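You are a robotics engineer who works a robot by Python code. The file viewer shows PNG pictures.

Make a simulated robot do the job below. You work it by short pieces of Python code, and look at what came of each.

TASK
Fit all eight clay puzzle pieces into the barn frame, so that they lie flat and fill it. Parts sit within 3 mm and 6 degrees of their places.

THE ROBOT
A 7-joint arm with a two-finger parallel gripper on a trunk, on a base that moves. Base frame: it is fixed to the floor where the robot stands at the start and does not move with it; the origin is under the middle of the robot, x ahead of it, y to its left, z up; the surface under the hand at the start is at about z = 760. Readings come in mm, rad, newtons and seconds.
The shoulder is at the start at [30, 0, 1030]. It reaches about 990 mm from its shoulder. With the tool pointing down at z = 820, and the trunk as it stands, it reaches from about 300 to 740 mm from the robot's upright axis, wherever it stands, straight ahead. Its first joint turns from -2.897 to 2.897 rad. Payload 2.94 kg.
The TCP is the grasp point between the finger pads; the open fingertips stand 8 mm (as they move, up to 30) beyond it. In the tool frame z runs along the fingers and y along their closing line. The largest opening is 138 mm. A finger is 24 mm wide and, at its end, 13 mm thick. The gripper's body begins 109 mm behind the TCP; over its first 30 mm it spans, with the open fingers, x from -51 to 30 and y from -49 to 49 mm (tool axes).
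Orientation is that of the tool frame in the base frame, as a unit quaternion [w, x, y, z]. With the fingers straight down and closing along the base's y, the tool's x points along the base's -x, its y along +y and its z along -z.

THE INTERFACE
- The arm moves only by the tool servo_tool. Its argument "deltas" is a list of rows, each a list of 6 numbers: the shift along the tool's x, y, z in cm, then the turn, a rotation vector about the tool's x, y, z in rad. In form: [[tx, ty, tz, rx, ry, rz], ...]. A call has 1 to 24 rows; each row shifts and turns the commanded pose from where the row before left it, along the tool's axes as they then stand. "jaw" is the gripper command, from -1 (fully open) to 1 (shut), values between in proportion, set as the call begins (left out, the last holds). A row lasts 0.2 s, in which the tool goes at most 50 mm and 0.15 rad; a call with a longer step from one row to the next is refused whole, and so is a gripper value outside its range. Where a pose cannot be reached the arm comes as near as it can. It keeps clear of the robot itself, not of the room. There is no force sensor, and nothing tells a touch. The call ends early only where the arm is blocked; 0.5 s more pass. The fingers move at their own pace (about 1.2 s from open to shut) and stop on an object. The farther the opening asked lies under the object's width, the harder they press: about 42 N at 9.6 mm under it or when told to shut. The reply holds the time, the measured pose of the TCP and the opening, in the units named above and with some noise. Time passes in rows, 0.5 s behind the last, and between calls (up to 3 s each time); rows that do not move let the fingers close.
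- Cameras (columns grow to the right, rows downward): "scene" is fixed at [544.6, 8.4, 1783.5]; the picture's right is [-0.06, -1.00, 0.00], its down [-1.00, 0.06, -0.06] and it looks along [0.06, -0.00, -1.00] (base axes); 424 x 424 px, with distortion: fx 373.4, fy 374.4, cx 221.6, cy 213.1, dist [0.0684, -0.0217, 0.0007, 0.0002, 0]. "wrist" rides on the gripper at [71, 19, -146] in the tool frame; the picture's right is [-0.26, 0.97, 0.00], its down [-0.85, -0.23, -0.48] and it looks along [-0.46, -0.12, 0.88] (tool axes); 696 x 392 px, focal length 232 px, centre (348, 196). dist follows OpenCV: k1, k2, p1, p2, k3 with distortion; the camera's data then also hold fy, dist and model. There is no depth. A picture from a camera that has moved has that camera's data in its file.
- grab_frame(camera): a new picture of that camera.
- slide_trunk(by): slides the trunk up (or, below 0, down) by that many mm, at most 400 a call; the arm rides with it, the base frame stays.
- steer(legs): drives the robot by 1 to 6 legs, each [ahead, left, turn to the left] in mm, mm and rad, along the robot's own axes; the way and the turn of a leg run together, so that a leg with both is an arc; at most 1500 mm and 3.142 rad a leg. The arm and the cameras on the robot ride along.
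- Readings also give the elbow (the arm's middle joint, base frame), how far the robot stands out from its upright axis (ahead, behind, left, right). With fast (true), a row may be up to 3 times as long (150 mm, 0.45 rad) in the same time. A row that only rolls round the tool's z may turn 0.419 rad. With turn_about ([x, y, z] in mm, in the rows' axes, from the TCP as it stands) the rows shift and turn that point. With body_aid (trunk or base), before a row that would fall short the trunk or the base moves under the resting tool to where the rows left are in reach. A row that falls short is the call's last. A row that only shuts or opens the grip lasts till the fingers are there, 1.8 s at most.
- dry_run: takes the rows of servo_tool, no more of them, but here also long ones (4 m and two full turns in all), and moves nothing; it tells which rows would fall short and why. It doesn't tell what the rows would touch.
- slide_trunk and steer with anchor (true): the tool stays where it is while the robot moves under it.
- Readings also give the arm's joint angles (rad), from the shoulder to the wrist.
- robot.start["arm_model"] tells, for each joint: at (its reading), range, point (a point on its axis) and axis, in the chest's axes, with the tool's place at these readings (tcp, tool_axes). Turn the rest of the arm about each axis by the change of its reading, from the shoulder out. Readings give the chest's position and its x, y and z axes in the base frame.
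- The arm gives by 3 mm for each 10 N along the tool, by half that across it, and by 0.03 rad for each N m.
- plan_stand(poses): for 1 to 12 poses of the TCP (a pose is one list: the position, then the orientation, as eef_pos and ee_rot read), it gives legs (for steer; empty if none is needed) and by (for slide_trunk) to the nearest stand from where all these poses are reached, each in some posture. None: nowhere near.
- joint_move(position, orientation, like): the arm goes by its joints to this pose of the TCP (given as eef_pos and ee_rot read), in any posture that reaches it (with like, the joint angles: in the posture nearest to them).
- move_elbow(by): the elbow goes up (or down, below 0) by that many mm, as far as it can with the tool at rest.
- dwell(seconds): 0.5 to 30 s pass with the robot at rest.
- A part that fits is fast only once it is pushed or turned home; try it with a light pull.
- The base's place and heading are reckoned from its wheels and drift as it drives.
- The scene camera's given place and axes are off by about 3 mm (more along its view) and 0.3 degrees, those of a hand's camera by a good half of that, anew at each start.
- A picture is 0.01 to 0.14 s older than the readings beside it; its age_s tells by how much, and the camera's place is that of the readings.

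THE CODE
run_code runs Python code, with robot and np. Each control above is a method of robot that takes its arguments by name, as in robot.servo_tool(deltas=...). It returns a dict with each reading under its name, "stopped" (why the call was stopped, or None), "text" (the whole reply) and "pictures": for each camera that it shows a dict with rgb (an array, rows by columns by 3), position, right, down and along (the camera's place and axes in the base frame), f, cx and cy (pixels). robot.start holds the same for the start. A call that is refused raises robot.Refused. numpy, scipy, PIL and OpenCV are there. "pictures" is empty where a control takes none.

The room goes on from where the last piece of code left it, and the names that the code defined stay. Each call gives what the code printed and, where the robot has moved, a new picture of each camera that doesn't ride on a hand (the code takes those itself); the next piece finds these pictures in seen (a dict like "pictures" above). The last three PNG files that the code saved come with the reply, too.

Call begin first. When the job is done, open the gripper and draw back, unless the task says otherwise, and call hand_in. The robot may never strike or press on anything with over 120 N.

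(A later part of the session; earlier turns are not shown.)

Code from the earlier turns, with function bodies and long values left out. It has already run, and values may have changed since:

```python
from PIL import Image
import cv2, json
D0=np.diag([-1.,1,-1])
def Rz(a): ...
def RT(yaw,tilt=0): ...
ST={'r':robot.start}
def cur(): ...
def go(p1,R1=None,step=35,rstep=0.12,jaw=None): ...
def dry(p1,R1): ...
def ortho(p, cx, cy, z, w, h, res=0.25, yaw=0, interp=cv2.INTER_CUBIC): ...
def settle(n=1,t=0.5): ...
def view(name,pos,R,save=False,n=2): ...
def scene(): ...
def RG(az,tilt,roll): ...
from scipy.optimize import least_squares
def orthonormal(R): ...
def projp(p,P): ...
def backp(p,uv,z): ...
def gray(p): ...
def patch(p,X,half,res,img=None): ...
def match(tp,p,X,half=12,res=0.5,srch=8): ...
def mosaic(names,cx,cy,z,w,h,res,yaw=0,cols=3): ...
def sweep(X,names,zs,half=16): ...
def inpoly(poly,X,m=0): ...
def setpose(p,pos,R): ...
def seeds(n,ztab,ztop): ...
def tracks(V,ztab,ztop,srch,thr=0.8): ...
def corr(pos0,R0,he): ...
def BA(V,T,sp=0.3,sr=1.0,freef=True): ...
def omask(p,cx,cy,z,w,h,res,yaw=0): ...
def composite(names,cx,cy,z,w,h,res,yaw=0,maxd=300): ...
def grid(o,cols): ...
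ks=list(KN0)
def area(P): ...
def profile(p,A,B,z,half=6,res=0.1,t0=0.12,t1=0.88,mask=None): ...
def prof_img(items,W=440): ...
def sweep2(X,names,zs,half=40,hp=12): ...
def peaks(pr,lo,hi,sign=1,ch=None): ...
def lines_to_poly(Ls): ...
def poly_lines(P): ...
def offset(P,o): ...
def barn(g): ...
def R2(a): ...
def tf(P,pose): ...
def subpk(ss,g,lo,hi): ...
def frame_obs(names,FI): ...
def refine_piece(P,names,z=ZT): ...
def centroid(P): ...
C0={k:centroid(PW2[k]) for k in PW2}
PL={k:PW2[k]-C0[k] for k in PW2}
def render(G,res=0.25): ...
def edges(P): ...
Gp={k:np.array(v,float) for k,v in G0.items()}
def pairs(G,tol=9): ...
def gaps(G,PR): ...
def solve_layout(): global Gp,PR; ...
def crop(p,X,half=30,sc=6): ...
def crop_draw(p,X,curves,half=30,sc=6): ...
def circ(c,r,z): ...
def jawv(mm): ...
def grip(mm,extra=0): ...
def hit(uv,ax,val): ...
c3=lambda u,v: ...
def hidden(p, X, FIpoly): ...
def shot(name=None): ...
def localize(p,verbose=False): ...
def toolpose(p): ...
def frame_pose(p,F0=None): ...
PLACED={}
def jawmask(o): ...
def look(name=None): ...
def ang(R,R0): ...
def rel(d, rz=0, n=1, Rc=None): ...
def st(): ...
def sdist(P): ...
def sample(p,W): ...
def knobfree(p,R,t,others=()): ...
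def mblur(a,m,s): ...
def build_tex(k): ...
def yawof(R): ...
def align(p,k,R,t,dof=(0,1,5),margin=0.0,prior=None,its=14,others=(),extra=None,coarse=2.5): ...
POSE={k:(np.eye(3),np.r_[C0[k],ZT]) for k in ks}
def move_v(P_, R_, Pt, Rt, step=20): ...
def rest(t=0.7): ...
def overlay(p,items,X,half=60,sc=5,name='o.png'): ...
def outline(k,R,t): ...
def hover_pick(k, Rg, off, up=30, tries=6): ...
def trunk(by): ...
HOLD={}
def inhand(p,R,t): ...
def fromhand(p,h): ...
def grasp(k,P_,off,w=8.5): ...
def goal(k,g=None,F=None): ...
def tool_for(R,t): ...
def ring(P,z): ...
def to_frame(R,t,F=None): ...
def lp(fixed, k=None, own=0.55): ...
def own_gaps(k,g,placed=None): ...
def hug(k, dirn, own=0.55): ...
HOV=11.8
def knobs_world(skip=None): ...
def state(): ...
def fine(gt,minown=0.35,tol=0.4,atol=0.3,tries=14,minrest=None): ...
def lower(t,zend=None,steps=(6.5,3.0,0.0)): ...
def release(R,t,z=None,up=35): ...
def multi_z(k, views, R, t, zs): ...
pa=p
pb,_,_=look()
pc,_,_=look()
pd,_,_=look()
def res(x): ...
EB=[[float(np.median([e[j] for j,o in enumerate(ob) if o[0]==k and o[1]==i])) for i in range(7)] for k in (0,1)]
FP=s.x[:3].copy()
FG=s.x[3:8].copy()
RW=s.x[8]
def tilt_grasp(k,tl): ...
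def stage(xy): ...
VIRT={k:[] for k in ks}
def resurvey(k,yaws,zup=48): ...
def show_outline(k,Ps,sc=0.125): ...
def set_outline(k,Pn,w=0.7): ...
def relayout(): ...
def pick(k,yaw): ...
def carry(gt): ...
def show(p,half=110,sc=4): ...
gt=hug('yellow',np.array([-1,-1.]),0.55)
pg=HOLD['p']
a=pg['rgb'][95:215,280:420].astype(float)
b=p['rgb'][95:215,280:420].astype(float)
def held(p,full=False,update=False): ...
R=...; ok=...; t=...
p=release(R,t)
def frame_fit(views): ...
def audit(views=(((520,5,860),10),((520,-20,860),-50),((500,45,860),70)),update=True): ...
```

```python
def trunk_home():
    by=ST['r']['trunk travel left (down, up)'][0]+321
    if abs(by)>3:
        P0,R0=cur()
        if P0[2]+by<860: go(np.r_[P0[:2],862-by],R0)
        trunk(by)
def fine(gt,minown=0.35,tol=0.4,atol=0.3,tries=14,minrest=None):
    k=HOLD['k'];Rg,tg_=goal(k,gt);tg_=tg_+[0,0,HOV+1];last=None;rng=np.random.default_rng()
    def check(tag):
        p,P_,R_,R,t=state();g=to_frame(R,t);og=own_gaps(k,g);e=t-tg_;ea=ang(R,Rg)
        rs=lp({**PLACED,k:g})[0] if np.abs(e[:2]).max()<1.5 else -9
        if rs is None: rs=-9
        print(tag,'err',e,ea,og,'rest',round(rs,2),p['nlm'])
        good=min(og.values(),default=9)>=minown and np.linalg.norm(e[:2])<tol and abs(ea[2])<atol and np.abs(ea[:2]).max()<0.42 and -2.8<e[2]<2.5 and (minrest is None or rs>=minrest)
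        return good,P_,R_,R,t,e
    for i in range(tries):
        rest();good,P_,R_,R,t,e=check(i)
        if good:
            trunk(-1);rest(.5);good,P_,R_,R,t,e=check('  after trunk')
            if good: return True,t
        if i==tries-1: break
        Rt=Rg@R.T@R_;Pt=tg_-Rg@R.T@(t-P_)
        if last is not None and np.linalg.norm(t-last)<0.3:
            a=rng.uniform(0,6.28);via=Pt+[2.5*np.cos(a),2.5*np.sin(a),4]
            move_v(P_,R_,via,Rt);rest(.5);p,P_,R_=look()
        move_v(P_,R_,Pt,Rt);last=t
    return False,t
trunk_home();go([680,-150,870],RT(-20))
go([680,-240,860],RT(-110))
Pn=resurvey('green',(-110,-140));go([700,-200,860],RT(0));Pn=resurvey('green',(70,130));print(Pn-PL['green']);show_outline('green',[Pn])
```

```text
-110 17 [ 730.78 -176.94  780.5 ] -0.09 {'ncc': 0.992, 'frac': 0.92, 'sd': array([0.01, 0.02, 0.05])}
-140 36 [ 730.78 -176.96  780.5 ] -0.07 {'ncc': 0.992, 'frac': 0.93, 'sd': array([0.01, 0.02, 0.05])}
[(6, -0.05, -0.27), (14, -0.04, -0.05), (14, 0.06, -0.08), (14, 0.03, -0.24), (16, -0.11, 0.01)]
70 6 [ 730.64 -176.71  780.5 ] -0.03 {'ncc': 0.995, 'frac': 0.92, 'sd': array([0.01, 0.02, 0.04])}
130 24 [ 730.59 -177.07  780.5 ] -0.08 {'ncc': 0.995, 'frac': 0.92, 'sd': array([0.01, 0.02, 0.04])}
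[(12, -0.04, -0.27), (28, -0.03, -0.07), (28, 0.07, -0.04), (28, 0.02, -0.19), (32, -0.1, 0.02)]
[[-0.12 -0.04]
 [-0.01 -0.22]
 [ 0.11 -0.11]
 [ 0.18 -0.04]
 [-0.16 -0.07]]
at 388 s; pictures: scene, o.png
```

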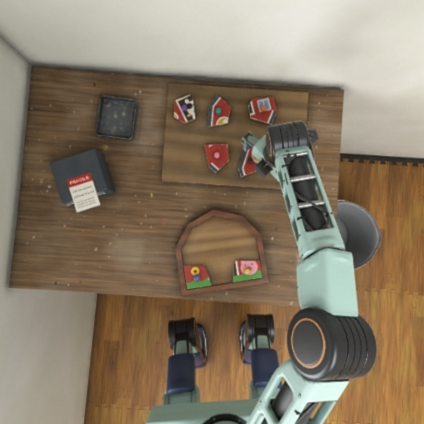

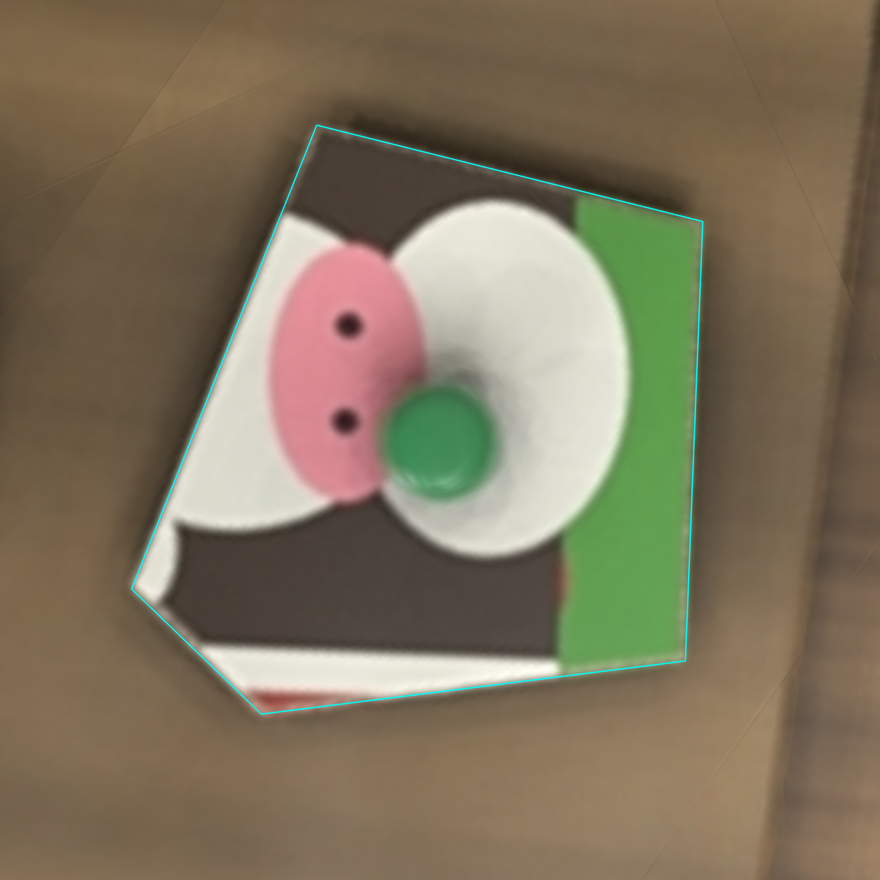

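```python
set_outline('green',Pn);relayout()
pick('green',60)
def best_pose(k,dirn=(0,0),own=0.6):
    # centred between the fixed things, and pushed along dirn where there is room
    from scipy.optimize import minimize
    g=Gp[k];sel=[p for p in PR if (p[0]==k and (p[2]=='F' or p[2] in PLACED)) or (p[2]==k and p[0] in PLACED)]
    sl=np.array([0.4 if p[2]!='F' and np.linalg.norm(np.subtract(*edges(PL[p[0]])[p[1]]))<12 else 0 for p in sel])
    def gp(x):
        G={m:np.array(PLACED.get(m,Gp[m]),float) for m in ks};G[k]=x
        return (gaps(G,sel)+sl[:,None]).ravel()
    s=minimize(lambda x:np.sum(np.exp(-(gp(x)-own)/0.3))/4-(x[:2]-g[:2])@np.array(dirn,float)+0.05*((x[:2]-g[:2])**2).sum()+0.5*(x[2]-g[2])**2,g,method='Nelder-Mead',options={'initial_simplex':g+np.r_[np.zeros((1,3)),np.eye(3)*.3],'xatol':1e-3,'fatol':1e-5})
    return s.x
gt=best_pose('green',(-1.5,0));print(gt,Gp['green'],own_gaps('green',gt))
p=carry(gt);show(p)
```

```text
gaps [0.73, 0.68]
pick green piece [ 730.73 -176.81  780.5 ] -0.21 {'ncc': 0.988, 'frac': 0.6, 'sd': array([0.02, 0.03, 0.08])} lm 14 err [-0.87  0.32 -0.89] [0.23 0.15 0.25]
pick green piece [ 730.76 -176.8   780.5 ] -0.21 {'ncc': 0.989, 'frac': 0.61, 'sd': array([0.02, 0.03, 0.08])} lm 15 err [0.15 0.3  0.16] [-0.28  0.2   0.25]
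pick green piece [ 730.76 -176.77  780.5 ] -0.19 {'ncc': 0.988, 'frac': 0.62, 'sd': array([0.02, 0.03, 0.07])} lm 15 err [-0.08  0.31  0.49] [ 0.15 -0.33 -0.25]
pick green piece [ 730.77 -176.81  780.5 ] -0.18 {'ncc': 0.988, 'frac': 0.62, 'sd': array([0.02, 0.03, 0.07])} lm 14 err [ 0.55  0.2  -0.07] [-0.14 -0.02  0.05]
down [0.63 0.02 0.44] [ 730.77 -176.81  780.5 ] -0.06 {'ncc': 0.98, 'frac': 0.46, 'sd': array([0.02, 0.03, 0.08])}
opening 14.0
shut [ 0.04  0.02 -0.09] [-0.03 -0.02  0.  ] piece [ 0.34 -0.19  0.  ] 0.06 {'ncc': 0.992, 'frac': 0.38, 'sd': array([0.02, 0.03, 0.07])}
lifted 14.0 (array([-0.,  0.,  0.]), array([-0.  , -0.  , -0.01]), {'ncc': 0.992, 'frac': 0.38, 'sd': array([0.02, 0.03, 0.07])}) [ 0.3   0.24 32.86]
[ 32.4    7.65 -87.82] [ 32.64   7.9  -87.9 ] {'F0': 0.63, 'blue': 1.12, 'yellow': 1.08}
place yaw 60.001455561654744 -22.536862880780735
frame (array([420.21,   8.95,   5.32]), 12, 0.1511919457551425) [420.2    8.83   5.27] lm 42
[ 0.   -0.44 29.26] [ 0.08 -0.27 -0.03] (array([-0.  ,  0.02,  0.  ]), array([ 0.  , -0.  ,  0.04]), {'ncc': 0.991, 'frac': 0.38, 'sd': array([0.03, 0.02, 0.07])})
at 408 s; pictures: scene, o.png
```

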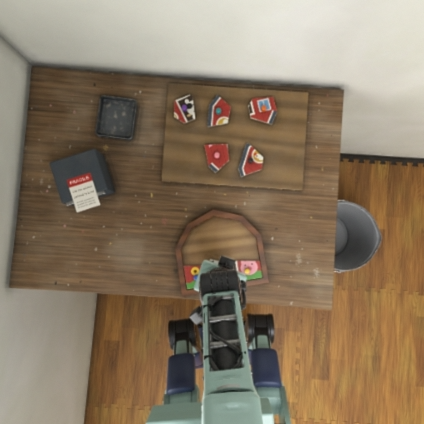

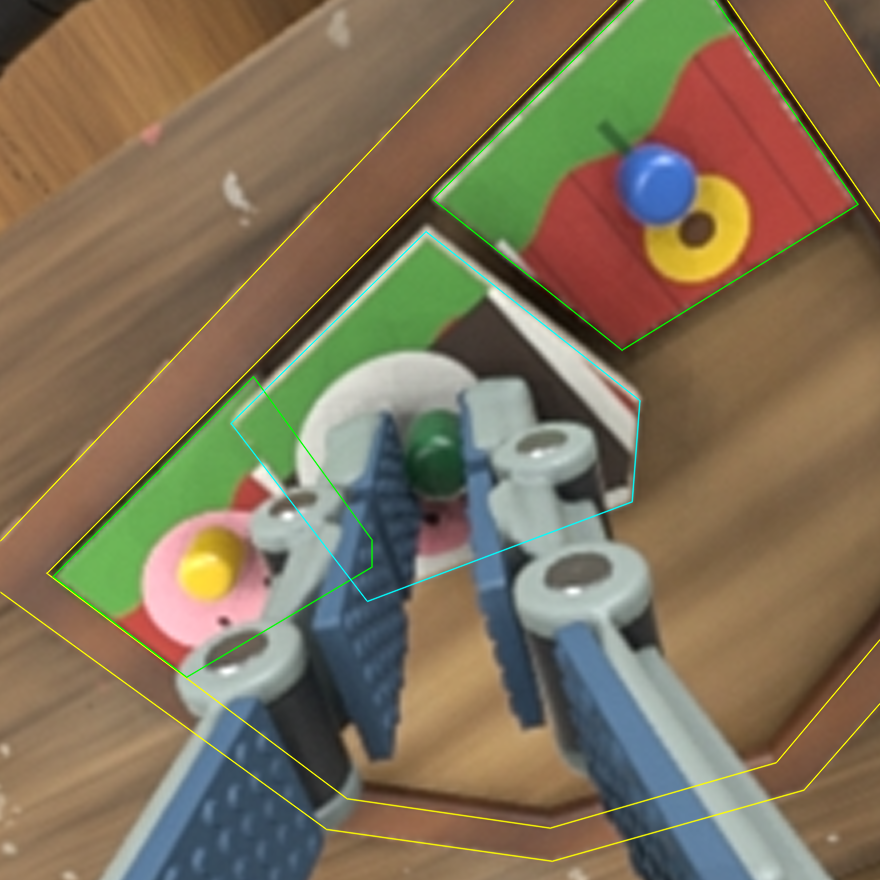

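```python
ok,t=fine(gt,minown=0.3,tol=0.45,atol=0.3,tries=25);print(ok)
if ok:
    ok,p,R,t=lower(t,steps=(9.8,6.5,3.0,-0.4));show(p,80,5)
```

```text
0 err [ 0.14 -0.31 16.43] [ 0.07 -0.27 -0.  ] {'F0': 0.73, 'blue': 1.45, 'yellow': 0.79} rest 0.39 51
1 err [ 0.27  0.27 -0.89] [-0.38  0.3   0.  ] {'F0': 0.92, 'blue': 0.93, 'yellow': 1.39} rest 0.39 50
  after trunk err [ 0.27  0.38 -2.12] [-0.4   0.28 -0.02] {'F0': 0.92, 'blue': 0.82, 'yellow': 1.49} rest 0.39 49
2 err [ 0.45 -0.47 -0.23] [ 0.09 -0.22 -0.  ] {'F0': 1.03, 'blue': 1.69, 'yellow': 0.67} rest 0.39 50
3 err [-0.71  0.6   0.54] [0.13 0.28 0.01] {'F0': -0.02, 'blue': 0.36, 'yellow': 1.59} rest 0.39 50
4 err [0.46 0.56 0.33] [ 0.08 -0.24  0.  ] {'F0': 1.14, 'blue': 0.7, 'yellow': 1.69} rest 0.39 50
5 err [ 0.42 -0.36  0.12] [ 0.07 -0.24 -0.01] {'F0': 1.01, 'blue': 1.57, 'yellow': 0.78} rest 0.39 50
6 err [-0.89 -1.6  -0.04] [-0.37  0.32  0.01] {'F0': -0.4, 'blue': 2.45, 'yellow': -0.61} rest -9 49
7 err [ 0.45 -0.05 -0.4 ] [ 0.07 -0.19  0.04] {'F0': 1.09, 'blue': 1.3, 'yellow': 1.07} rest 0.39 50
8 err [ 0.23  0.03 -0.61] [0.1  0.31 0.05] {'F0': 0.88, 'blue': 1.17, 'yellow': 1.12} rest 0.39 50
  after trunk err [ 0.26  0.02 -0.6 ] [0.1  0.31 0.04] {'F0': 0.91, 'blue': 1.19, 'yellow': 1.11} rest 0.39 50
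True
by -2.4 z above seat 9.41 drift [-0.13  0.06] inhand [-0.01  0.03] 0.03 0.991 {'F0': 0.78, 'blue': 1.1, 'yellow': 1.15}
by -2.91 z above seat 6.29 drift [-0.03  0.09] inhand [-0.01  0.03] 0.02 0.991 {'F0': 0.88, 'blue': 1.09, 'yellow': 1.2}
by -3.29 z above seat 3.11 drift [-0.03  0.06] inhand [-0.01  0.03] 0.03 0.991 {'F0': 0.89, 'blue': 1.12, 'yellow': 1.17}
by -3.51 z above seat 0.03 drift [-0.07  0.03] inhand [0.03 0.01] 0.04 0.991 {'F0': 0.85, 'blue': 1.15, 'yellow': 1.12}
at 424 s; pictures: scene, o.png
```

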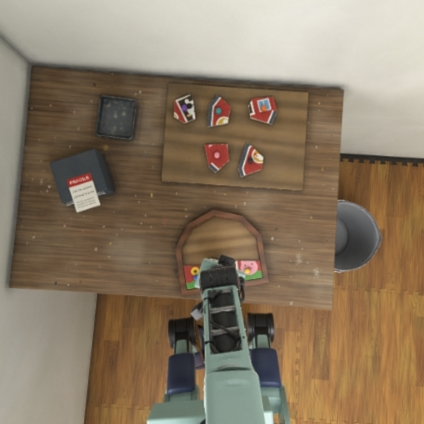

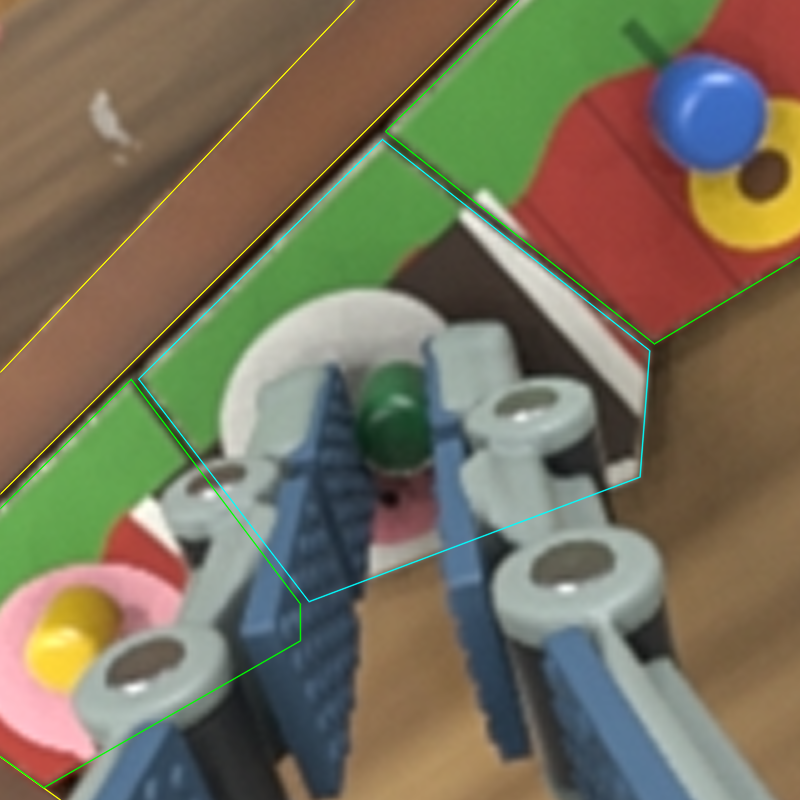

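```python
p=release(R,t);PLACED['green']=to_frame(*POSE['green']);print(own_gaps('green',PLACED['green']))
def fetch(k,tl):
    trunk_home();Rg,off=tilt_grasp(k,tl);P0,R0=cur();go(np.r_[P0[:2],max(P0[2],875)],R0,jaw=jawv(32))
    c=POSE[k][1];go([720,c[1]*0.8,890],Rg);go(c+off+[0,0,50],Rg)
    p,P_,R_=hover_pick(k,Rg,off,tries=8)
    p0,p1=grasp(k,P_,off)
    trunk(30);rest();p,P_,R_=look();print('lifted',ST['r']['opening'],held(p)[2:])
    Image.fromarray(np.hstack([overlay(p1,[(outline(k,*POSE[k]),(0,255,255))],POSE[k][1],65,5,None),overlay(p,[(outline(k,*held(p)[:2]),(0,255,255))],held(p)[1],65,5,None)])).save('o.png')
fetch('purple',22)
```

```text
opening 31.9
released [ 0.02  0.04 -0.03] -0.11 {'ncc': 0.976, 'frac': 0.46, 'sd': array([0.03, 0.02, 0.09])}
lifted [-0.   -0.02  0.  ] -0.18 {'ncc': 0.986, 'frac': 0.64, 'sd': array([0.03, 0.02, 0.07])}
{'F0': 0.73, 'blue': 1.0, 'yellow': 1.27}
pick purple piece [892.61  87.89 780.5 ] -0.06 {'ncc': 0.99, 'frac': 0.78, 'sd': array([0.02, 0.01, 0.04])} lm 2 err [ 1.81 -2.88 -1.72] [ 0.05 -0.51  0.1 ]
pick purple piece [892.58  87.75 780.5 ] -0.11 {'ncc': 0.99, 'frac': 0.78, 'sd': array([0.02, 0.01, 0.04])} lm 2 err [ 0.18 -0.74 -0.15] [-0.    0.    0.07]
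pick purple piece [892.55  87.75 780.5 ] -0.11 {'ncc': 0.99, 'frac': 0.78, 'sd': array([0.02, 0.01, 0.04])} lm 2 err [ 0.21 -0.73 -0.14] [-0.    0.    0.07]
pick purple piece [891.86  87.59 780.5 ] -0.09 {'ncc': 0.99, 'frac': 0.77, 'sd': array([0.02, 0.01, 0.04])} lm 2 err [-0.97  0.24  0.17] [ 0.09 -0.07  0.12]
down [-1.35  0.43 -0.63] [892.32  87.68 780.5 ] -0.16 {'ncc': 0.982, 'frac': 0.52, 'sd': array([0.02, 0.02, 0.07])}
opening 14.2
shut [ 0.09  0.01 -0.07] [ 0.01  0.   -0.  ] piece [0.01 0.67 0.  ] 0.28 {'ncc': 0.986, 'frac': 0.41, 'sd': array([0.03, 0.03, 0.08])}
lifted 14.2 (array([0.02, 0.02, 0.  ]), array([-0.  , -0.  ,  0.02]), {'ncc': 0.982, 'frac': 0.41, 'sd': array([0.03, 0.03, 0.08])})
at 443 s; pictures: scene, o.png
```

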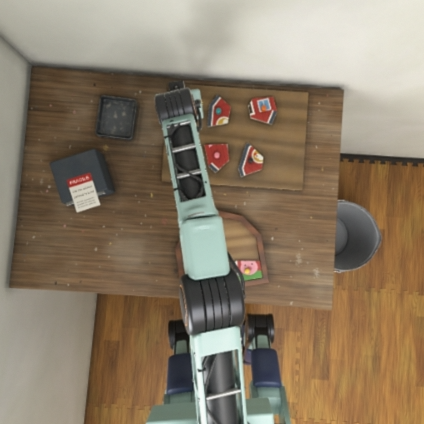

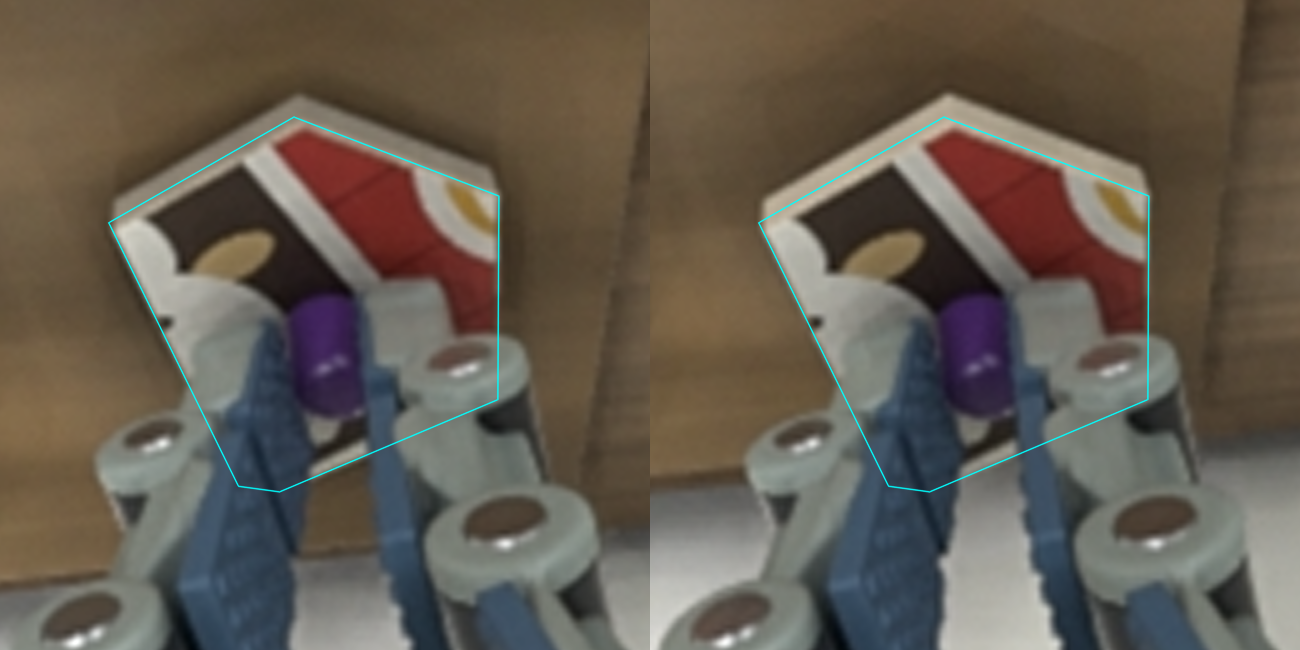

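```python
Pt,Rt=tool_for(POSE['purple'][0],np.array([470,-205,770.5]));print(dry(Pt+[0,0,30],Rt))
p=stage([470,-205])
go([480,-205,850],RT(-20))
Pn=resurvey('purple',(-110,-40,30,100));print(Pn-PL['purple']);show_outline('purple',[Pn,PL['purple']])
```

```text
every row is in reach
[-0.19  1.22 31.1 ] [0.06 0.21 0.04] 16
by -27.1 z above seat 3.74 drift [ 0.29 -0.1 ] inhand [-0.06 -0.01] -0.03 0.987 
by -4.14 z above seat 0.12 drift [ 0.13 -0.05] inhand [-0.06 -0.02] -0.02 0.987 
opening 31.4
released [-0.23 -0.04 -0.12] -0.34 {'ncc': 0.984, 'frac': 0.52, 'sd': array([0.02, 0.02, 0.07])}
lifted [-0.07  0.01  0.  ] 0.06 {'ncc': 0.991, 'frac': 0.77, 'sd': array([0.02, 0.01, 0.04])}
-110 15 [ 469.68 -203.88  770.5 ] 0.02 {'ncc': 0.977, 'frac': 0.88, 'sd': array([0.02, 0.01, 0.04])}
-40 19 [ 469.77 -203.77  770.5 ] -0.01 {'ncc': 0.979, 'frac': 0.89, 'sd': array([0.02, 0.01, 0.04])}
30 21 [ 469.7  -203.85  770.5 ] 0.05 {'ncc': 0.983, 'frac': 0.89, 'sd': array([0.02, 0.01, 0.04])}
100 15 [ 469.72 -203.86  770.5 ] -0.01 {'ncc': 0.979, 'frac': 0.89, 'sd': array([0.02, 0.01, 0.04])}
[(16, -0.1, -0.03), (12, -1.25, -0.7), (36, -0.23, -0.02), (4, -0.1, 0.0), (24, -0.01, -0.06), (24, 0.11, -0.34)]
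[[-0.   -0.14]
 [ 0.68  0.7 ]
 [ 1.62  0.3 ]
 [ 0.02  0.25]
 [-0.02  0.18]
 [-0.17  0.37]]
at 470 s; pictures: scene, o.png
```

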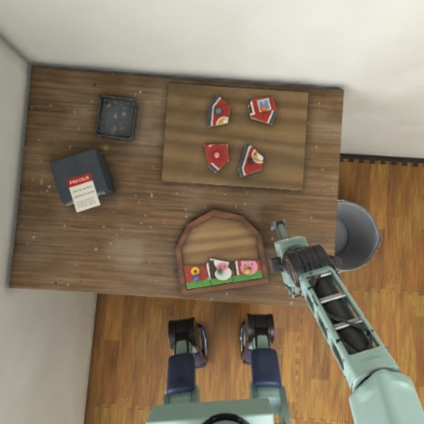

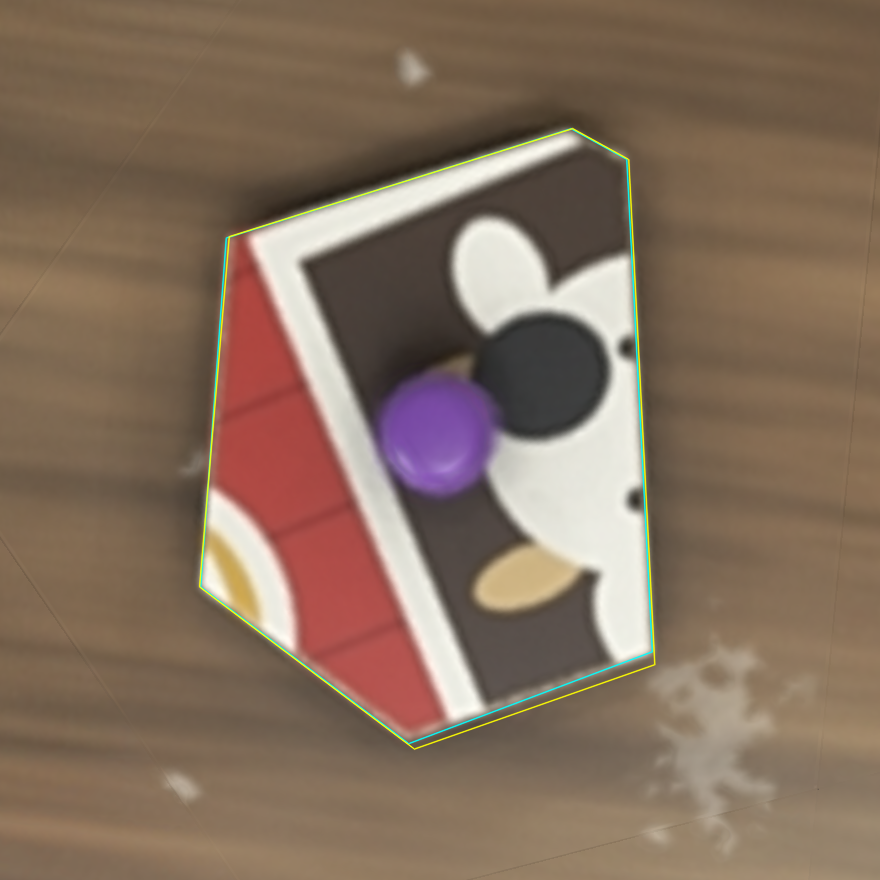

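```python
P2,st_=refine_piece(Pn+C0['purple'],VIRT['purple']);print(st_);set_outline('purple',P2-C0['purple'],1.0);print(centroid(PL['purple']))
relayout();print(lp(PLACED)[0])
go([500,-180,870],RT(20))
fetch('orange',20)
```

```text
[(16, 0.0, 0.02), (16, 0.02, 0.75), (32, 0.0, -0.0), (4, 0.0, -0.0), (24, -0.0, -0.01), (24, 0.01, -0.03)]
[0.41 0.27]
gaps [0.77, 0.73]
0.5328891413107802
pick orange piece [ 878.84 -124.76  780.5 ] -0.1 {'ncc': 0.992, 'frac': 0.84, 'sd': array([0.02, 0.01, 0.04])} lm 6 err [ 0.1  -0.82  2.81] [ 0.07 -0.34  0.07]
pick orange piece [ 878.7  -124.86  780.5 ] -0.11 {'ncc': 0.992, 'frac': 0.81, 'sd': array([0.02, 0.01, 0.04])} lm 6 err [ 0.35  0.23 -0.3 ] [-0.39  0.21  0.08]
pick orange piece [ 878.67 -124.85  780.5 ] -0.1 {'ncc': 0.992, 'frac': 0.82, 'sd': array([0.02, 0.01, 0.04])} lm 6 err [ 0.41 -0.01  1.03] [0.13 0.17 0.11]
down [ 0.25 -0.11  0.47] [ 878.9  -124.86  780.5 ] -0.12 {'ncc': 0.982, 'frac': 0.54, 'sd': array([0.03, 0.02, 0.05])}
opening 13.9
shut [ 0.03 -0.05 -0.1 ] [ 0.03 -0.   -0.  ] piece [0.01 0.19 0.  ] -0.04 {'ncc': 0.992, 'frac': 0.49, 'sd': array([0.03, 0.01, 0.05])}
lifted 13.9 (array([ 0.03, -0.  ,  0.  ]), array([ 0.  , -0.  ,  0.05]), {'ncc': 0.991, 'frac': 0.49, 'sd': array([0.03, 0.01, 0.05])})
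at 486 s; pictures: scene, o.png
```

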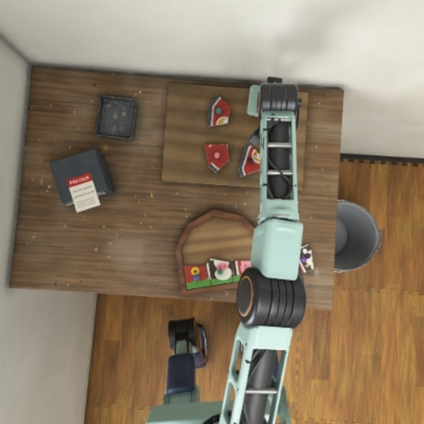

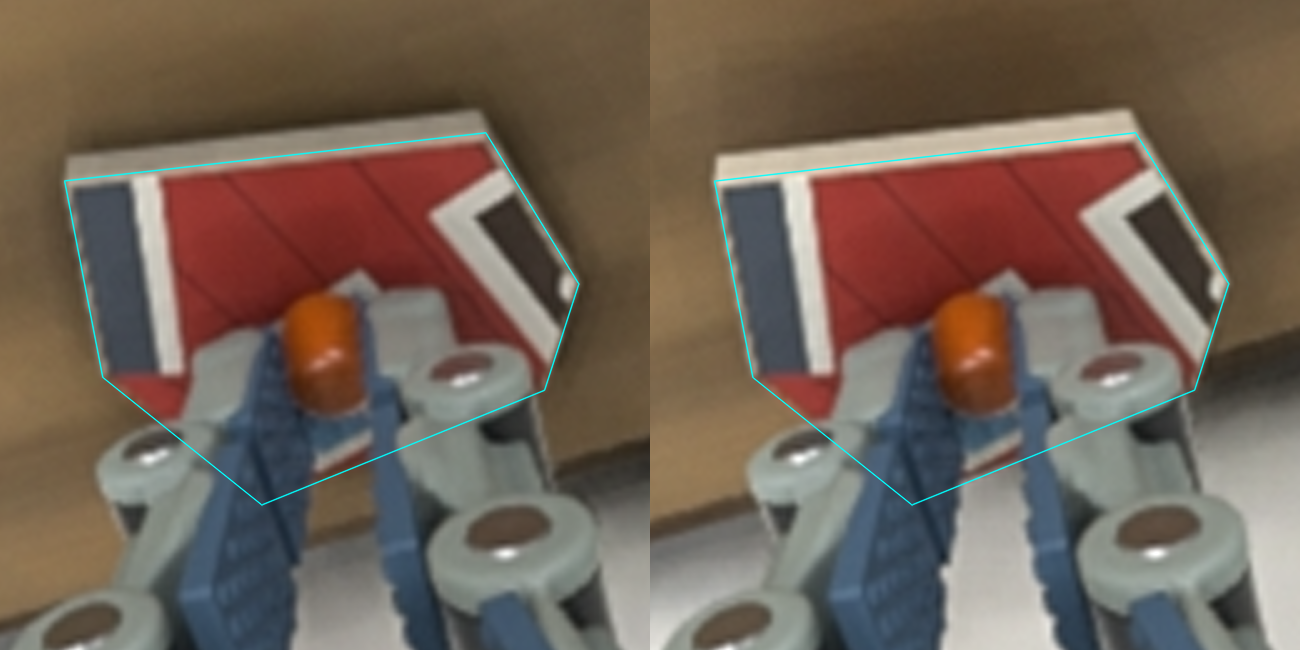

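```python
p=stage([583,-200])
go([585,-200,850],RT(-20))
Pn=resurvey('orange',(110,40,-30,-100));P2,st_=refine_piece(Pn+C0['orange'],VIRT['orange']);Pn=P2-C0['orange'];print(Pn-PL['orange']);show_outline('orange',[Pn,PL['orange']])
```

```text
[ 0.07  0.59 29.85] [-0.05  0.03  0.15] 7
by -25.85 z above seat 4.25 drift [ 0.19 -0.38] inhand [-0.03  0.01] 0.04 0.992 
by -4.65 z above seat -0.04 drift [ 0.14 -0.42] inhand [-0.01  0.02] 0.0 0.992 
opening 32.2
released [-0.03  0.01  0.04] -0.01 {'ncc': 0.98, 'frac': 0.54, 'sd': array([0.03, 0.02, 0.05])}
lifted [-0.02  0.04  0.  ] 0.0 {'ncc': 0.992, 'frac': 0.81, 'sd': array([0.02, 0.01, 0.04])}
110 17 [ 583.01 -199.62  770.5 ] 0.02 {'ncc': 0.991, 'frac': 0.93, 'sd': array([0.02, 0.01, 0.04])}
40 10 [ 583.26 -199.61  770.5 ] 0.08 {'ncc': 0.992, 'frac': 0.93, 'sd': array([0.02, 0.01, 0.04])}
-30 14 [ 583.32 -199.54  770.5 ] 0.06 {'ncc': 0.992, 'frac': 0.93, 'sd': array([0.02, 0.01, 0.04])}
-100 12 [ 583.31 -199.75  770.5 ] 0.1 {'ncc': 0.99, 'frac': 0.93, 'sd': array([0.02, 0.01, 0.04])}
[(16, -0.09, -0.13), (32, -0.27, 0.03), (20, -0.03, -0.21), (20, -0.01, -0.05), (32, 0.18, 0.13), (12, -0.02, 0.03)]
[[-0.03 -0.01]
 [ 0.27 -0.15]
 [ 0.17 -0.2 ]
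 [ 0.32  0.03]
 [ 0.05  0.06]
 [ 0.31 -0.22]]
at 513 s; pictures: scene, o.png
```

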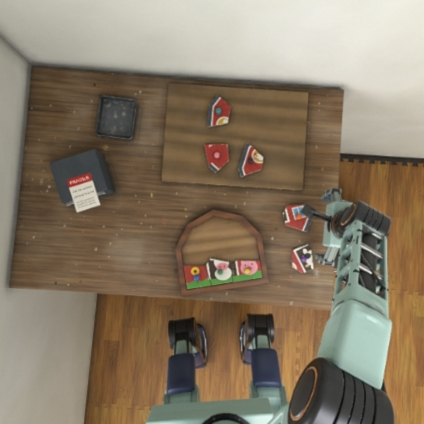

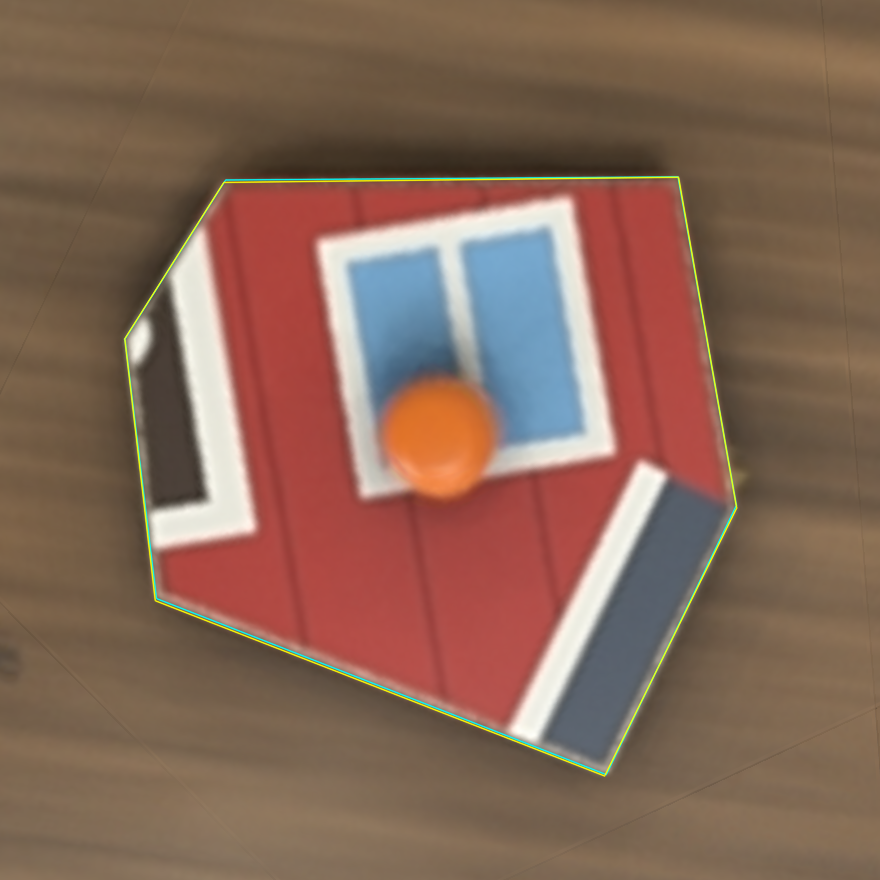

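```python
set_outline('orange',Pn,0.8);relayout();trunk_home()
vs=audit()
pick('orange',-130)
gt=best_pose('orange',(-1.0,1.5),0.55);print(gt,Gp['orange'],own_gaps('orange',gt),lp({**PLACED,'orange':gt})[0])
p=carry(gt);show(p)
```

```text
gaps [0.78, 0.74]
frame (array([420.32,   8.84,   5.25]), 41, 0.16) model [420.2    8.83   5.27]
blue 2 moved [-0.08  0.06] -0.1 dz 0.29 off nominal [-0.23  0.3  -0.  ]
yellow 3 moved [-0.04  0.  ] 0.01 dz -0.62 off nominal [-0.78 -0.6  -0.07]
green 3 moved [-0.1   0.06] 0.27 dz -0.77 off nominal [-0.11 -0.11  0.13]
blue {'F0': 0.26, 'F6': 0.45, 'green': 1.19}
yellow {'F0': -0.0, 'F1': 0.23, 'green': 1.21}
green {'F0': 0.77, 'blue': 1.19, 'yellow': 1.21}
pick orange piece [ 583.2  -199.78  770.5 ] 0.02 {'ncc': 0.986, 'frac': 0.69, 'sd': array([0.03, 0.02, 0.06])} lm 8 err [-1.67  0.47 -0.31] [0.16 0.13 0.17]
pick orange piece [ 583.24 -199.79  770.5 ] 0.01 {'ncc': 0.988, 'frac': 0.67, 'sd': array([0.03, 0.02, 0.06])} lm 8 err [-0.15 -0.11 -0.18] [ 0.18 -0.4  -0.33]
pick orange piece [ 583.17 -199.81  770.5 ] 0.03 {'ncc': 0.988, 'frac': 0.68, 'sd': array([0.03, 0.02, 0.06])} lm 9 err [-0.09 -0.11 -0.13] [-0.28  0.12  0.18]
pick orange piece [ 583.18 -199.76  770.5 ] 0.04 {'ncc': 0.986, 'frac': 0.67, 'sd': array([0.03, 0.02, 0.06])} lm 9 err [ 0.93 -0.06 -0.15] [0.11 0.13 0.18]
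pick orange piece [ 583.26 -199.8   770.5 ] -0.01 {'ncc': 0.986, 'frac': 0.68, 'sd': array([0.03, 0.02, 0.06])} lm 8 err [-0.09 -0.18 -0.07] [ 0.26  0.11 -0.36]
pick orange piece [ 583.22 -199.82  770.5 ] 0.03 {'ncc': 0.987, 'frac': 0.69, 'sd': array([0.03, 0.02, 0.06])} lm 9 err [-0.08 -0.06  0.91] [-0.3   0.16  0.17]
down [-0.11  0.33 -0.05] [ 583.21 -199.78  770.5 ] 0.1 {'ncc': 0.966, 'frac': 0.54, 'sd': array([0.03, 0.02, 0.06])}
opening 14.0
shut [ 0.01  0.02 -0.05] [ 0.03  0.01 -0.  ] piece [-0.09  0.17  0.  ] 0.21 {'ncc': 0.96, 'frac': 0.42, 'sd': array([0.03, 0.02, 0.07])}
lifted 14.0 (array([-0.01, -0.  ,  0.  ]), array([-0.  , -0.  , -0.01]), {'ncc': 0.96, 'frac': 0.42, 'sd': array([0.03, 0.02, 0.07])}) [ 0.05  0.07 32.39]
[ 90.65  64.73 170.03] [ 90.61  64.67 170.  ] {'F5': 0.75, 'F6': 0.59, 'blue': 0.92, 'green': 0.91} 0.47732444937959895
place yaw -129.84164200563393 45.2610343275939
frame (array([420.08,   8.81,   4.9 ]), 8, 0.10977069793686134) [420.2    8.83   5.27] lm 16
[ 1.18  1.41 29.54] [-0.08  0.06 -0.12] (array([ 0.05, -0.01,  0.  ]), array([ 0.  , -0.  , -0.04]), {'ncc': 0.992, 'frac': 0.41, 'sd': array([0.02, 0.02, 0.05])})
at 557 s; pictures: scene, o.png
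```

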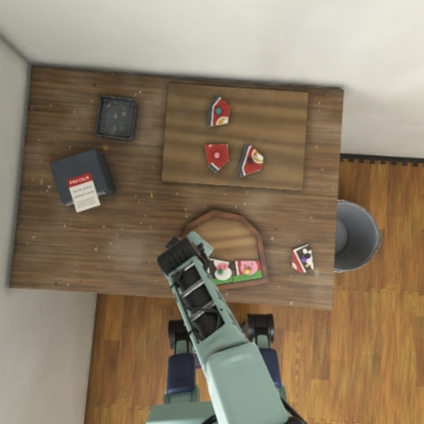

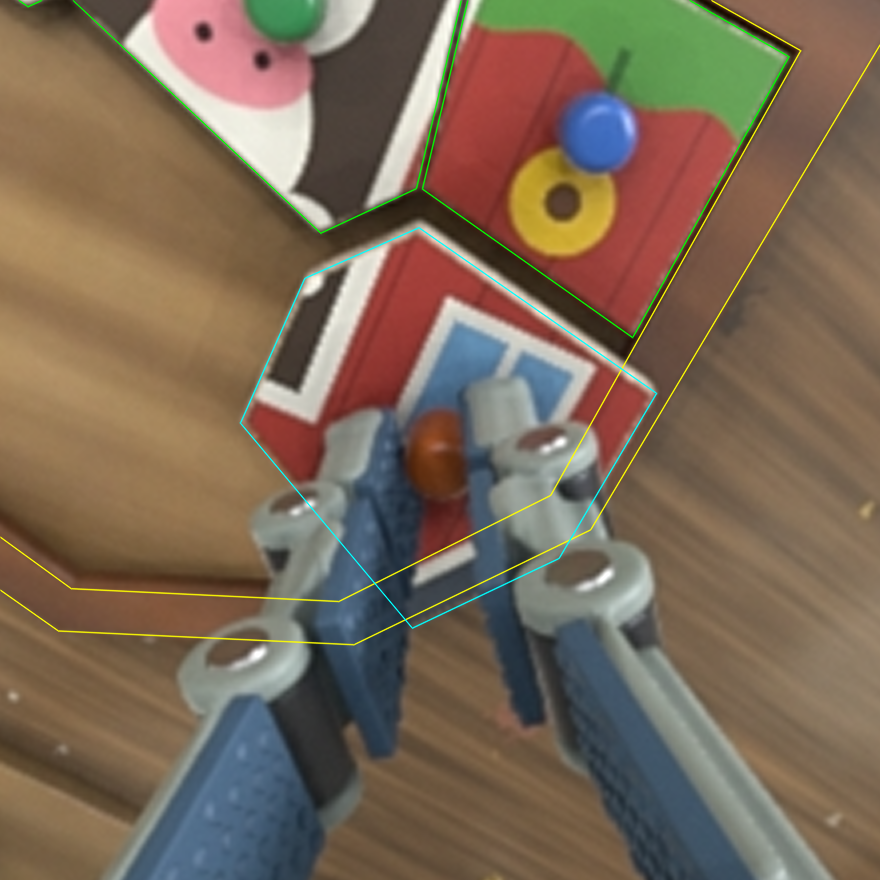

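```python
gt=gt+[-0.1,0.12,0];print(own_gaps('orange',gt))
s_,G=lp({**PLACED,'orange':gt});print([(pr[0],pr[1],pr[2],np.round(g,2).tolist()) for pr,g in zip(PR,gaps(G,PR)) if g.min()<s_+0.02 and pr[0] not in PLACED and pr[0]!='orange'])
ok,t=fine(gt,minown=0.25,tol=0.38,atol=0.27,tries=30);print(ok)
if ok:
    ok,p,R,t=lower(t,steps=(9.8,6.5,3.0,-0.4));show(p,80,5)
```

```text
{'F5': 0.71, 'F6': 0.47, 'blue': 0.8, 'green': 0.94}
[('purple', 0, 'black', [1.33, 0.52]), ('purple', 2, 'green', [0.52, 0.52]), ('purple', 5, 'teal', [0.53, 1.72]), ('teal', 0, 'F', [0.89, 0.52]), ('teal', 1, 'black', [0.52, 0.65]), ('teal', 2, 'purple', [1.73, 0.52]), ('teal', 3, 'pink', [0.55, 0.52]), ('teal', 4, 'F', [0.52, 0.81]), ('pink', 1, 'teal', [0.52, 0.55]), ('black', 2, 'orange', [0.52, 0.52]), ('black', 3, 'purple', [0.53, 1.35]), ('black', 4, 'teal', [0.65, 0.52]), ('black', 5, 'F', [0.52, 0.93])]
0 err [ 1.29  1.25 16.76] [-0.08  0.06 -0.17] {'F5': -1.04, 'F6': -0.67, 'blue': 1.92, 'green': 2.68} rest 0.35 20
1 err [-0.46 -0.42 -0.7 ] [-0.1   0.03 -0.18] {'F5': 1.28, 'F6': 0.82, 'blue': 0.29, 'green': 0.29} rest 0.58 17
2 err [-0.46 -0.32  0.51] [-0.1   0.01  0.31] {'F5': 1.16, 'F6': 0.67, 'blue': 0.23, 'green': 0.46} rest 0.56 18
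3 err [ 0.58 -0.42  0.31] [-0.1   0.03 -0.19] {'F5': 0.75, 'F6': 0.91, 'blue': 1.32, 'green': 0.92} rest 0.32 19
4 err [-0.38 -0.37  0.13] [-0.09  0.02 -0.2 ] {'F5': 1.19, 'F6': 0.77, 'blue': 0.35, 'green': 0.37} rest 0.58 19
5 err [ 0.77  0.77 -0.04] [0.41 0.02 0.3 ] {'F5': -0.39, 'F6': -0.3, 'blue': 1.39, 'green': 2.06} rest 0.36 20
6 err [-0.24  0.62  0.8 ] [-0.1   0.03  0.29] {'F5': 0.25, 'F6': -0.24, 'blue': 0.39, 'green': 1.34} rest 0.61 19
7 err [-0.17  0.61  0.63] [-0.1   0.05 -0.2 ] {'F5': 0.24, 'F6': -0.19, 'blue': 0.49, 'green': 1.28} rest 0.61 19
8 err [0.56 0.64 0.57] [-0.13 -0.45  0.29] {'F5': -0.18, 'F6': -0.19, 'blue': 1.19, 'green': 1.84} rest 0.41 19
9 err [-0.66 -0.15 -0.6 ] [ 0.43  0.03 -0.21] {'F5': 1.14, 'F6': 0.51, 'blue': 0.05, 'green': 0.38} rest 0.61 19
10 err [ 0.05 -0.55  0.27] [-0.08  0.05 -0.22] {'F5': 1.13, 'F6': 0.98, 'blue': 0.78, 'green': 0.49} rest 0.46 19
11 err [ 0.07 -0.49  0.06] [-0.1   0.04  0.27] {'F5': 1.06, 'F6': 0.9, 'blue': 0.79, 'green': 0.64} rest 0.4 17
12 err [ 0.15 -0.2  -0.39] [-0.07  0.04 -0.24] {'F5': 0.77, 'F6': 0.63, 'blue': 0.85, 'green': 0.83} rest 0.48 19
  after trunk err [ 0.16 -0.16 -1.62] [-0.08  0.04 -0.23] {'F5': 0.73, 'F6': 0.59, 'blue': 0.86, 'green': 0.87} rest 0.48 18
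True
by -1.38 z above seat 10.04 drift [0.07 0.02] inhand [ 0.04 -0.01] -0.11 0.992 {'F5': 0.68, 'F6': 0.57, 'blue': 0.93, 'green': 0.92}
by -3.54 z above seat 6.88 drift [0.12 0.02] inhand [ 0.04 -0.01] -0.11 0.993 {'F5': 0.64, 'F6': 0.57, 'blue': 0.98, 'green': 0.96}
by -3.88 z above seat 2.63 drift [0.11 0.02] inhand [ 0.04 -0.01] -0.12 0.993 {'F5': 0.65, 'F6': 0.57, 'blue': 0.96, 'green': 0.95}
by -3.03 z above seat 0.04 drift [ 0.26 -0.04] inhand [0.04 0.01] -0.1 0.993 {'F5': 0.63, 'F6': 0.66, 'blue': 1.13, 'green': 0.99}
at 580 s; pictures: scene, o.png
```

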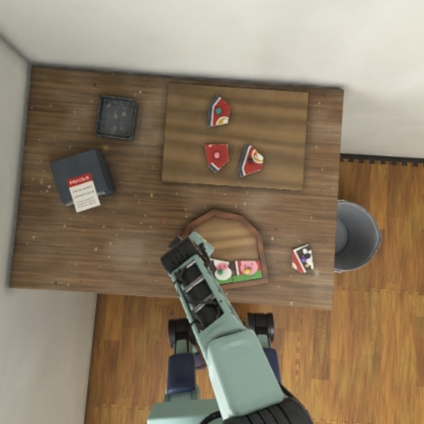

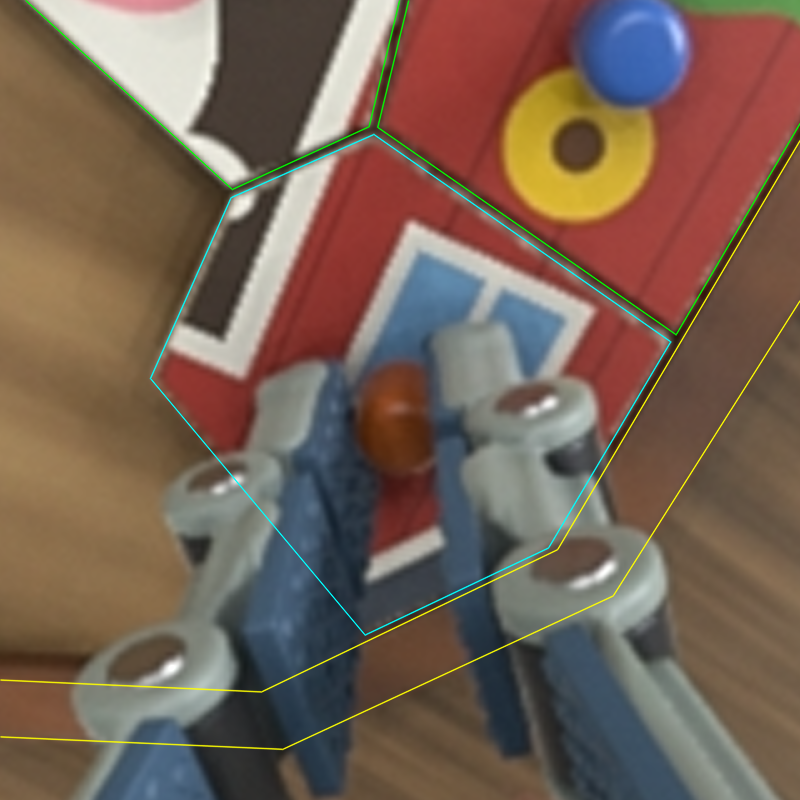

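```python
trunk(14);gt2=gt+[-0.3,0.0,0];print(own_gaps('orange',gt2),lp({**PLACED,'orange':gt2})[0])
ok,t=fine(gt2,minown=0.22,tol=0.35,atol=0.3,tries=40,minrest=0.55);print(ok)
if ok:
    ok,p,R,t=lower(t,steps=(9.8,6.5,3.0,0.0));show(p,80,5)
```

```text
{'F5': 0.88, 'F6': 0.47, 'blue': 0.5, 'green': 0.73} 0.593271476865377
0 err [ 0.66 -0.11  0.98] [-0.09  0.06 -0.26] {'F5': 0.61, 'F6': 0.57, 'blue': 1.05, 'green': 1.0} rest 0.44 18
1 err [-0.32 -0.14  0.74] [-0.07  0.05 -0.27] {'F5': 1.12, 'F6': 0.51, 'blue': 0.07, 'green': 0.39} rest 0.6 19
2 err [-0.25  0.07 -0.44] [0.43 0.03 0.23] {'F5': 0.94, 'F6': 0.32, 'blue': 0.16, 'green': 0.68} rest 0.61 20
3 err [ 0.74 -0.13 -0.61] [-0.1   0.03  0.2 ] {'F5': 0.62, 'F6': 0.62, 'blue': 1.18, 'green': 1.11} rest 0.33 16
4 err [-0.24 -0.11  0.21] [-0.08  0.03 -0.3 ] {'F5': 1.05, 'F6': 0.48, 'blue': 0.14, 'green': 0.45} rest 0.6 18
5 err [ 0.17  0.9  -0.31] [-0.1 -0.2  0. ] {'F5': 0.02, 'F6': -0.41, 'blue': 0.61, 'green': 1.56} rest 0.62 18
6 err [-0.95 -0.95  0.49] [-0.11 -0.21 -0.01] {'F5': 2.18, 'F6': 1.33, 'blue': -0.38, 'green': -0.6} rest 0.48 18
7 err [ 0.44  0.08 -0.57] [ 0.41  0.24 -0.01] {'F5': 0.59, 'F6': 0.44, 'blue': 0.93, 'green': 1.06} rest 0.49 20
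8 err [ 0.6  -0.4  -0.29] [-0.35 -0.19  0.01] {'F5': 0.92, 'F6': 0.93, 'blue': 1.14, 'green': 0.78} rest 0.37 18
9 err [-0.53 -0.08  0.47] [0.18 0.32 0.01] {'F5': 1.22, 'F6': 0.5, 'blue': -0.02, 'green': 0.35} rest 0.62 17
10 err [-0.29  0.96  0.26] [ 0.14 -0.22  0.01] {'F5': 0.21, 'F6': -0.51, 'blue': 0.14, 'green': 1.33} rest 0.63 20
11 err [-0.11  0.66 -0.04] [-0.37 -0.16 -0.  ] {'F5': 0.37, 'F6': -0.2, 'blue': 0.34, 'green': 1.2} rest 0.62 18
12 err [ 0.56 -0.42  0.35] [ 0.16  0.29 -0.  ] {'F5': 0.97, 'F6': 0.95, 'blue': 1.09, 'green': 0.73} rest 0.39 19
13 err [-0.42 -0.23 -0.01] [ 0.13 -0.18  0.  ] {'F5': 1.29, 'F6': 0.66, 'blue': 0.1, 'green': 0.3} rest 0.61 18
14 err [ 0.77  0.73 -0.94] [ 0.12 -0.19  0.  ] {'F5': -0.13, 'F6': -0.18, 'blue': 1.22, 'green': 1.78} rest 0.49 18
15 err [-0.54  0.2   0.5 ] [-0.32  0.34 -0.01] {'F5': 0.98, 'F6': 0.23, 'blue': -0.05, 'green': 0.57} rest 0.63 18
16 err [-0.26  0.5  -0.67] [ 0.13 -0.18 -0.  ] {'F5': 0.59, 'F6': -0.04, 'blue': 0.21, 'green': 0.98} rest 0.62 19
17 err [ 0.65 -0.55  0.13] [ 0.12 -0.18 -0.01] {'F5': 1.02, 'F6': 1.08, 'blue': 1.19, 'green': 0.69} rest 0.34 17
18 err [-0.58 -0.45 -0.09] [ 0.16  0.32 -0.01] {'F5': 1.56, 'F6': 0.87, 'blue': -0.05, 'green': 0.03} rest 0.6 18
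19 err [ 0.64 -0.09  0.71] [-0.38 -0.14 -0.01] {'F5': 0.64, 'F6': 0.63, 'blue': 1.15, 'green': 1.05} rest 0.41 17
20 err [-0.53  0.21  0.51] [ 0.16  0.35 -0.02] {'F5': 0.97, 'F6': 0.22, 'blue': -0.05, 'green': 0.58} rest 0.63 18
21 err [-0.33  0.23  0.27] [ 0.13 -0.2  -0.02] {'F5': 0.85, 'F6': 0.22, 'blue': 0.15, 'green': 0.72} rest 0.62 19
22 err [ 0.78 -0.97 -0.07] [-0.35 -0.13 -0.02] {'F5': 1.32, 'F6': 1.51, 'blue': 1.35, 'green': 0.43} rest 0.22 17
23 err [-0.11  0.44 -0.27] [ 0.12 -0.17 -0.03] {'F5': 0.56, 'F6': 0.03, 'blue': 0.35, 'green': 1.01} rest 0.62 18
24 err [-0.39 -0.61 -0.45] [ 0.17  0.33 -0.02] {'F5': 1.61, 'F6': 1.05, 'blue': 0.15, 'green': 0.01} rest 0.58 18
25 err [-0.07 -0.04  0.25] [-0.37 -0.13 -0.02] {'F5': 0.96, 'F6': 0.52, 'blue': 0.42, 'green': 0.65} rest 0.6 18
  after trunk err [-0.03  0.02 -0.97] [-0.37 -0.13 -0.04] {'F5': 0.87, 'F6': 0.46, 'blue': 0.46, 'green': 0.73} rest 0.6 17
True
by -2.03 z above seat 9.61 drift [ 0.01 -0.06] inhand [ 0.04 -0.  ] -0.25 0.992 {'F5': 0.92, 'F6': 0.52, 'blue': 0.48, 'green': 0.69}
by -3.11 z above seat 6.45 drift [ 0.07 -0.03] inhand [ 0.04 -0.  ] -0.25 0.993 {'F5': 0.87, 'F6': 0.5, 'blue': 0.52, 'green': 0.74}
by -3.45 z above seat 3.25 drift [ 0.06 -0.03] inhand [ 0.04 -0.  ] -0.25 0.993 {'F5': 0.87, 'F6': 0.5, 'blue': 0.52, 'green': 0.74}
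by -3.25 z above seat 0.14 drift [0.1  0.09] inhand [0.03 0.01] -0.28 0.993 {'F5': 0.74, 'F6': 0.39, 'blue': 0.54, 'green': 0.85}
at 617 s; pictures: scene, o.png
```

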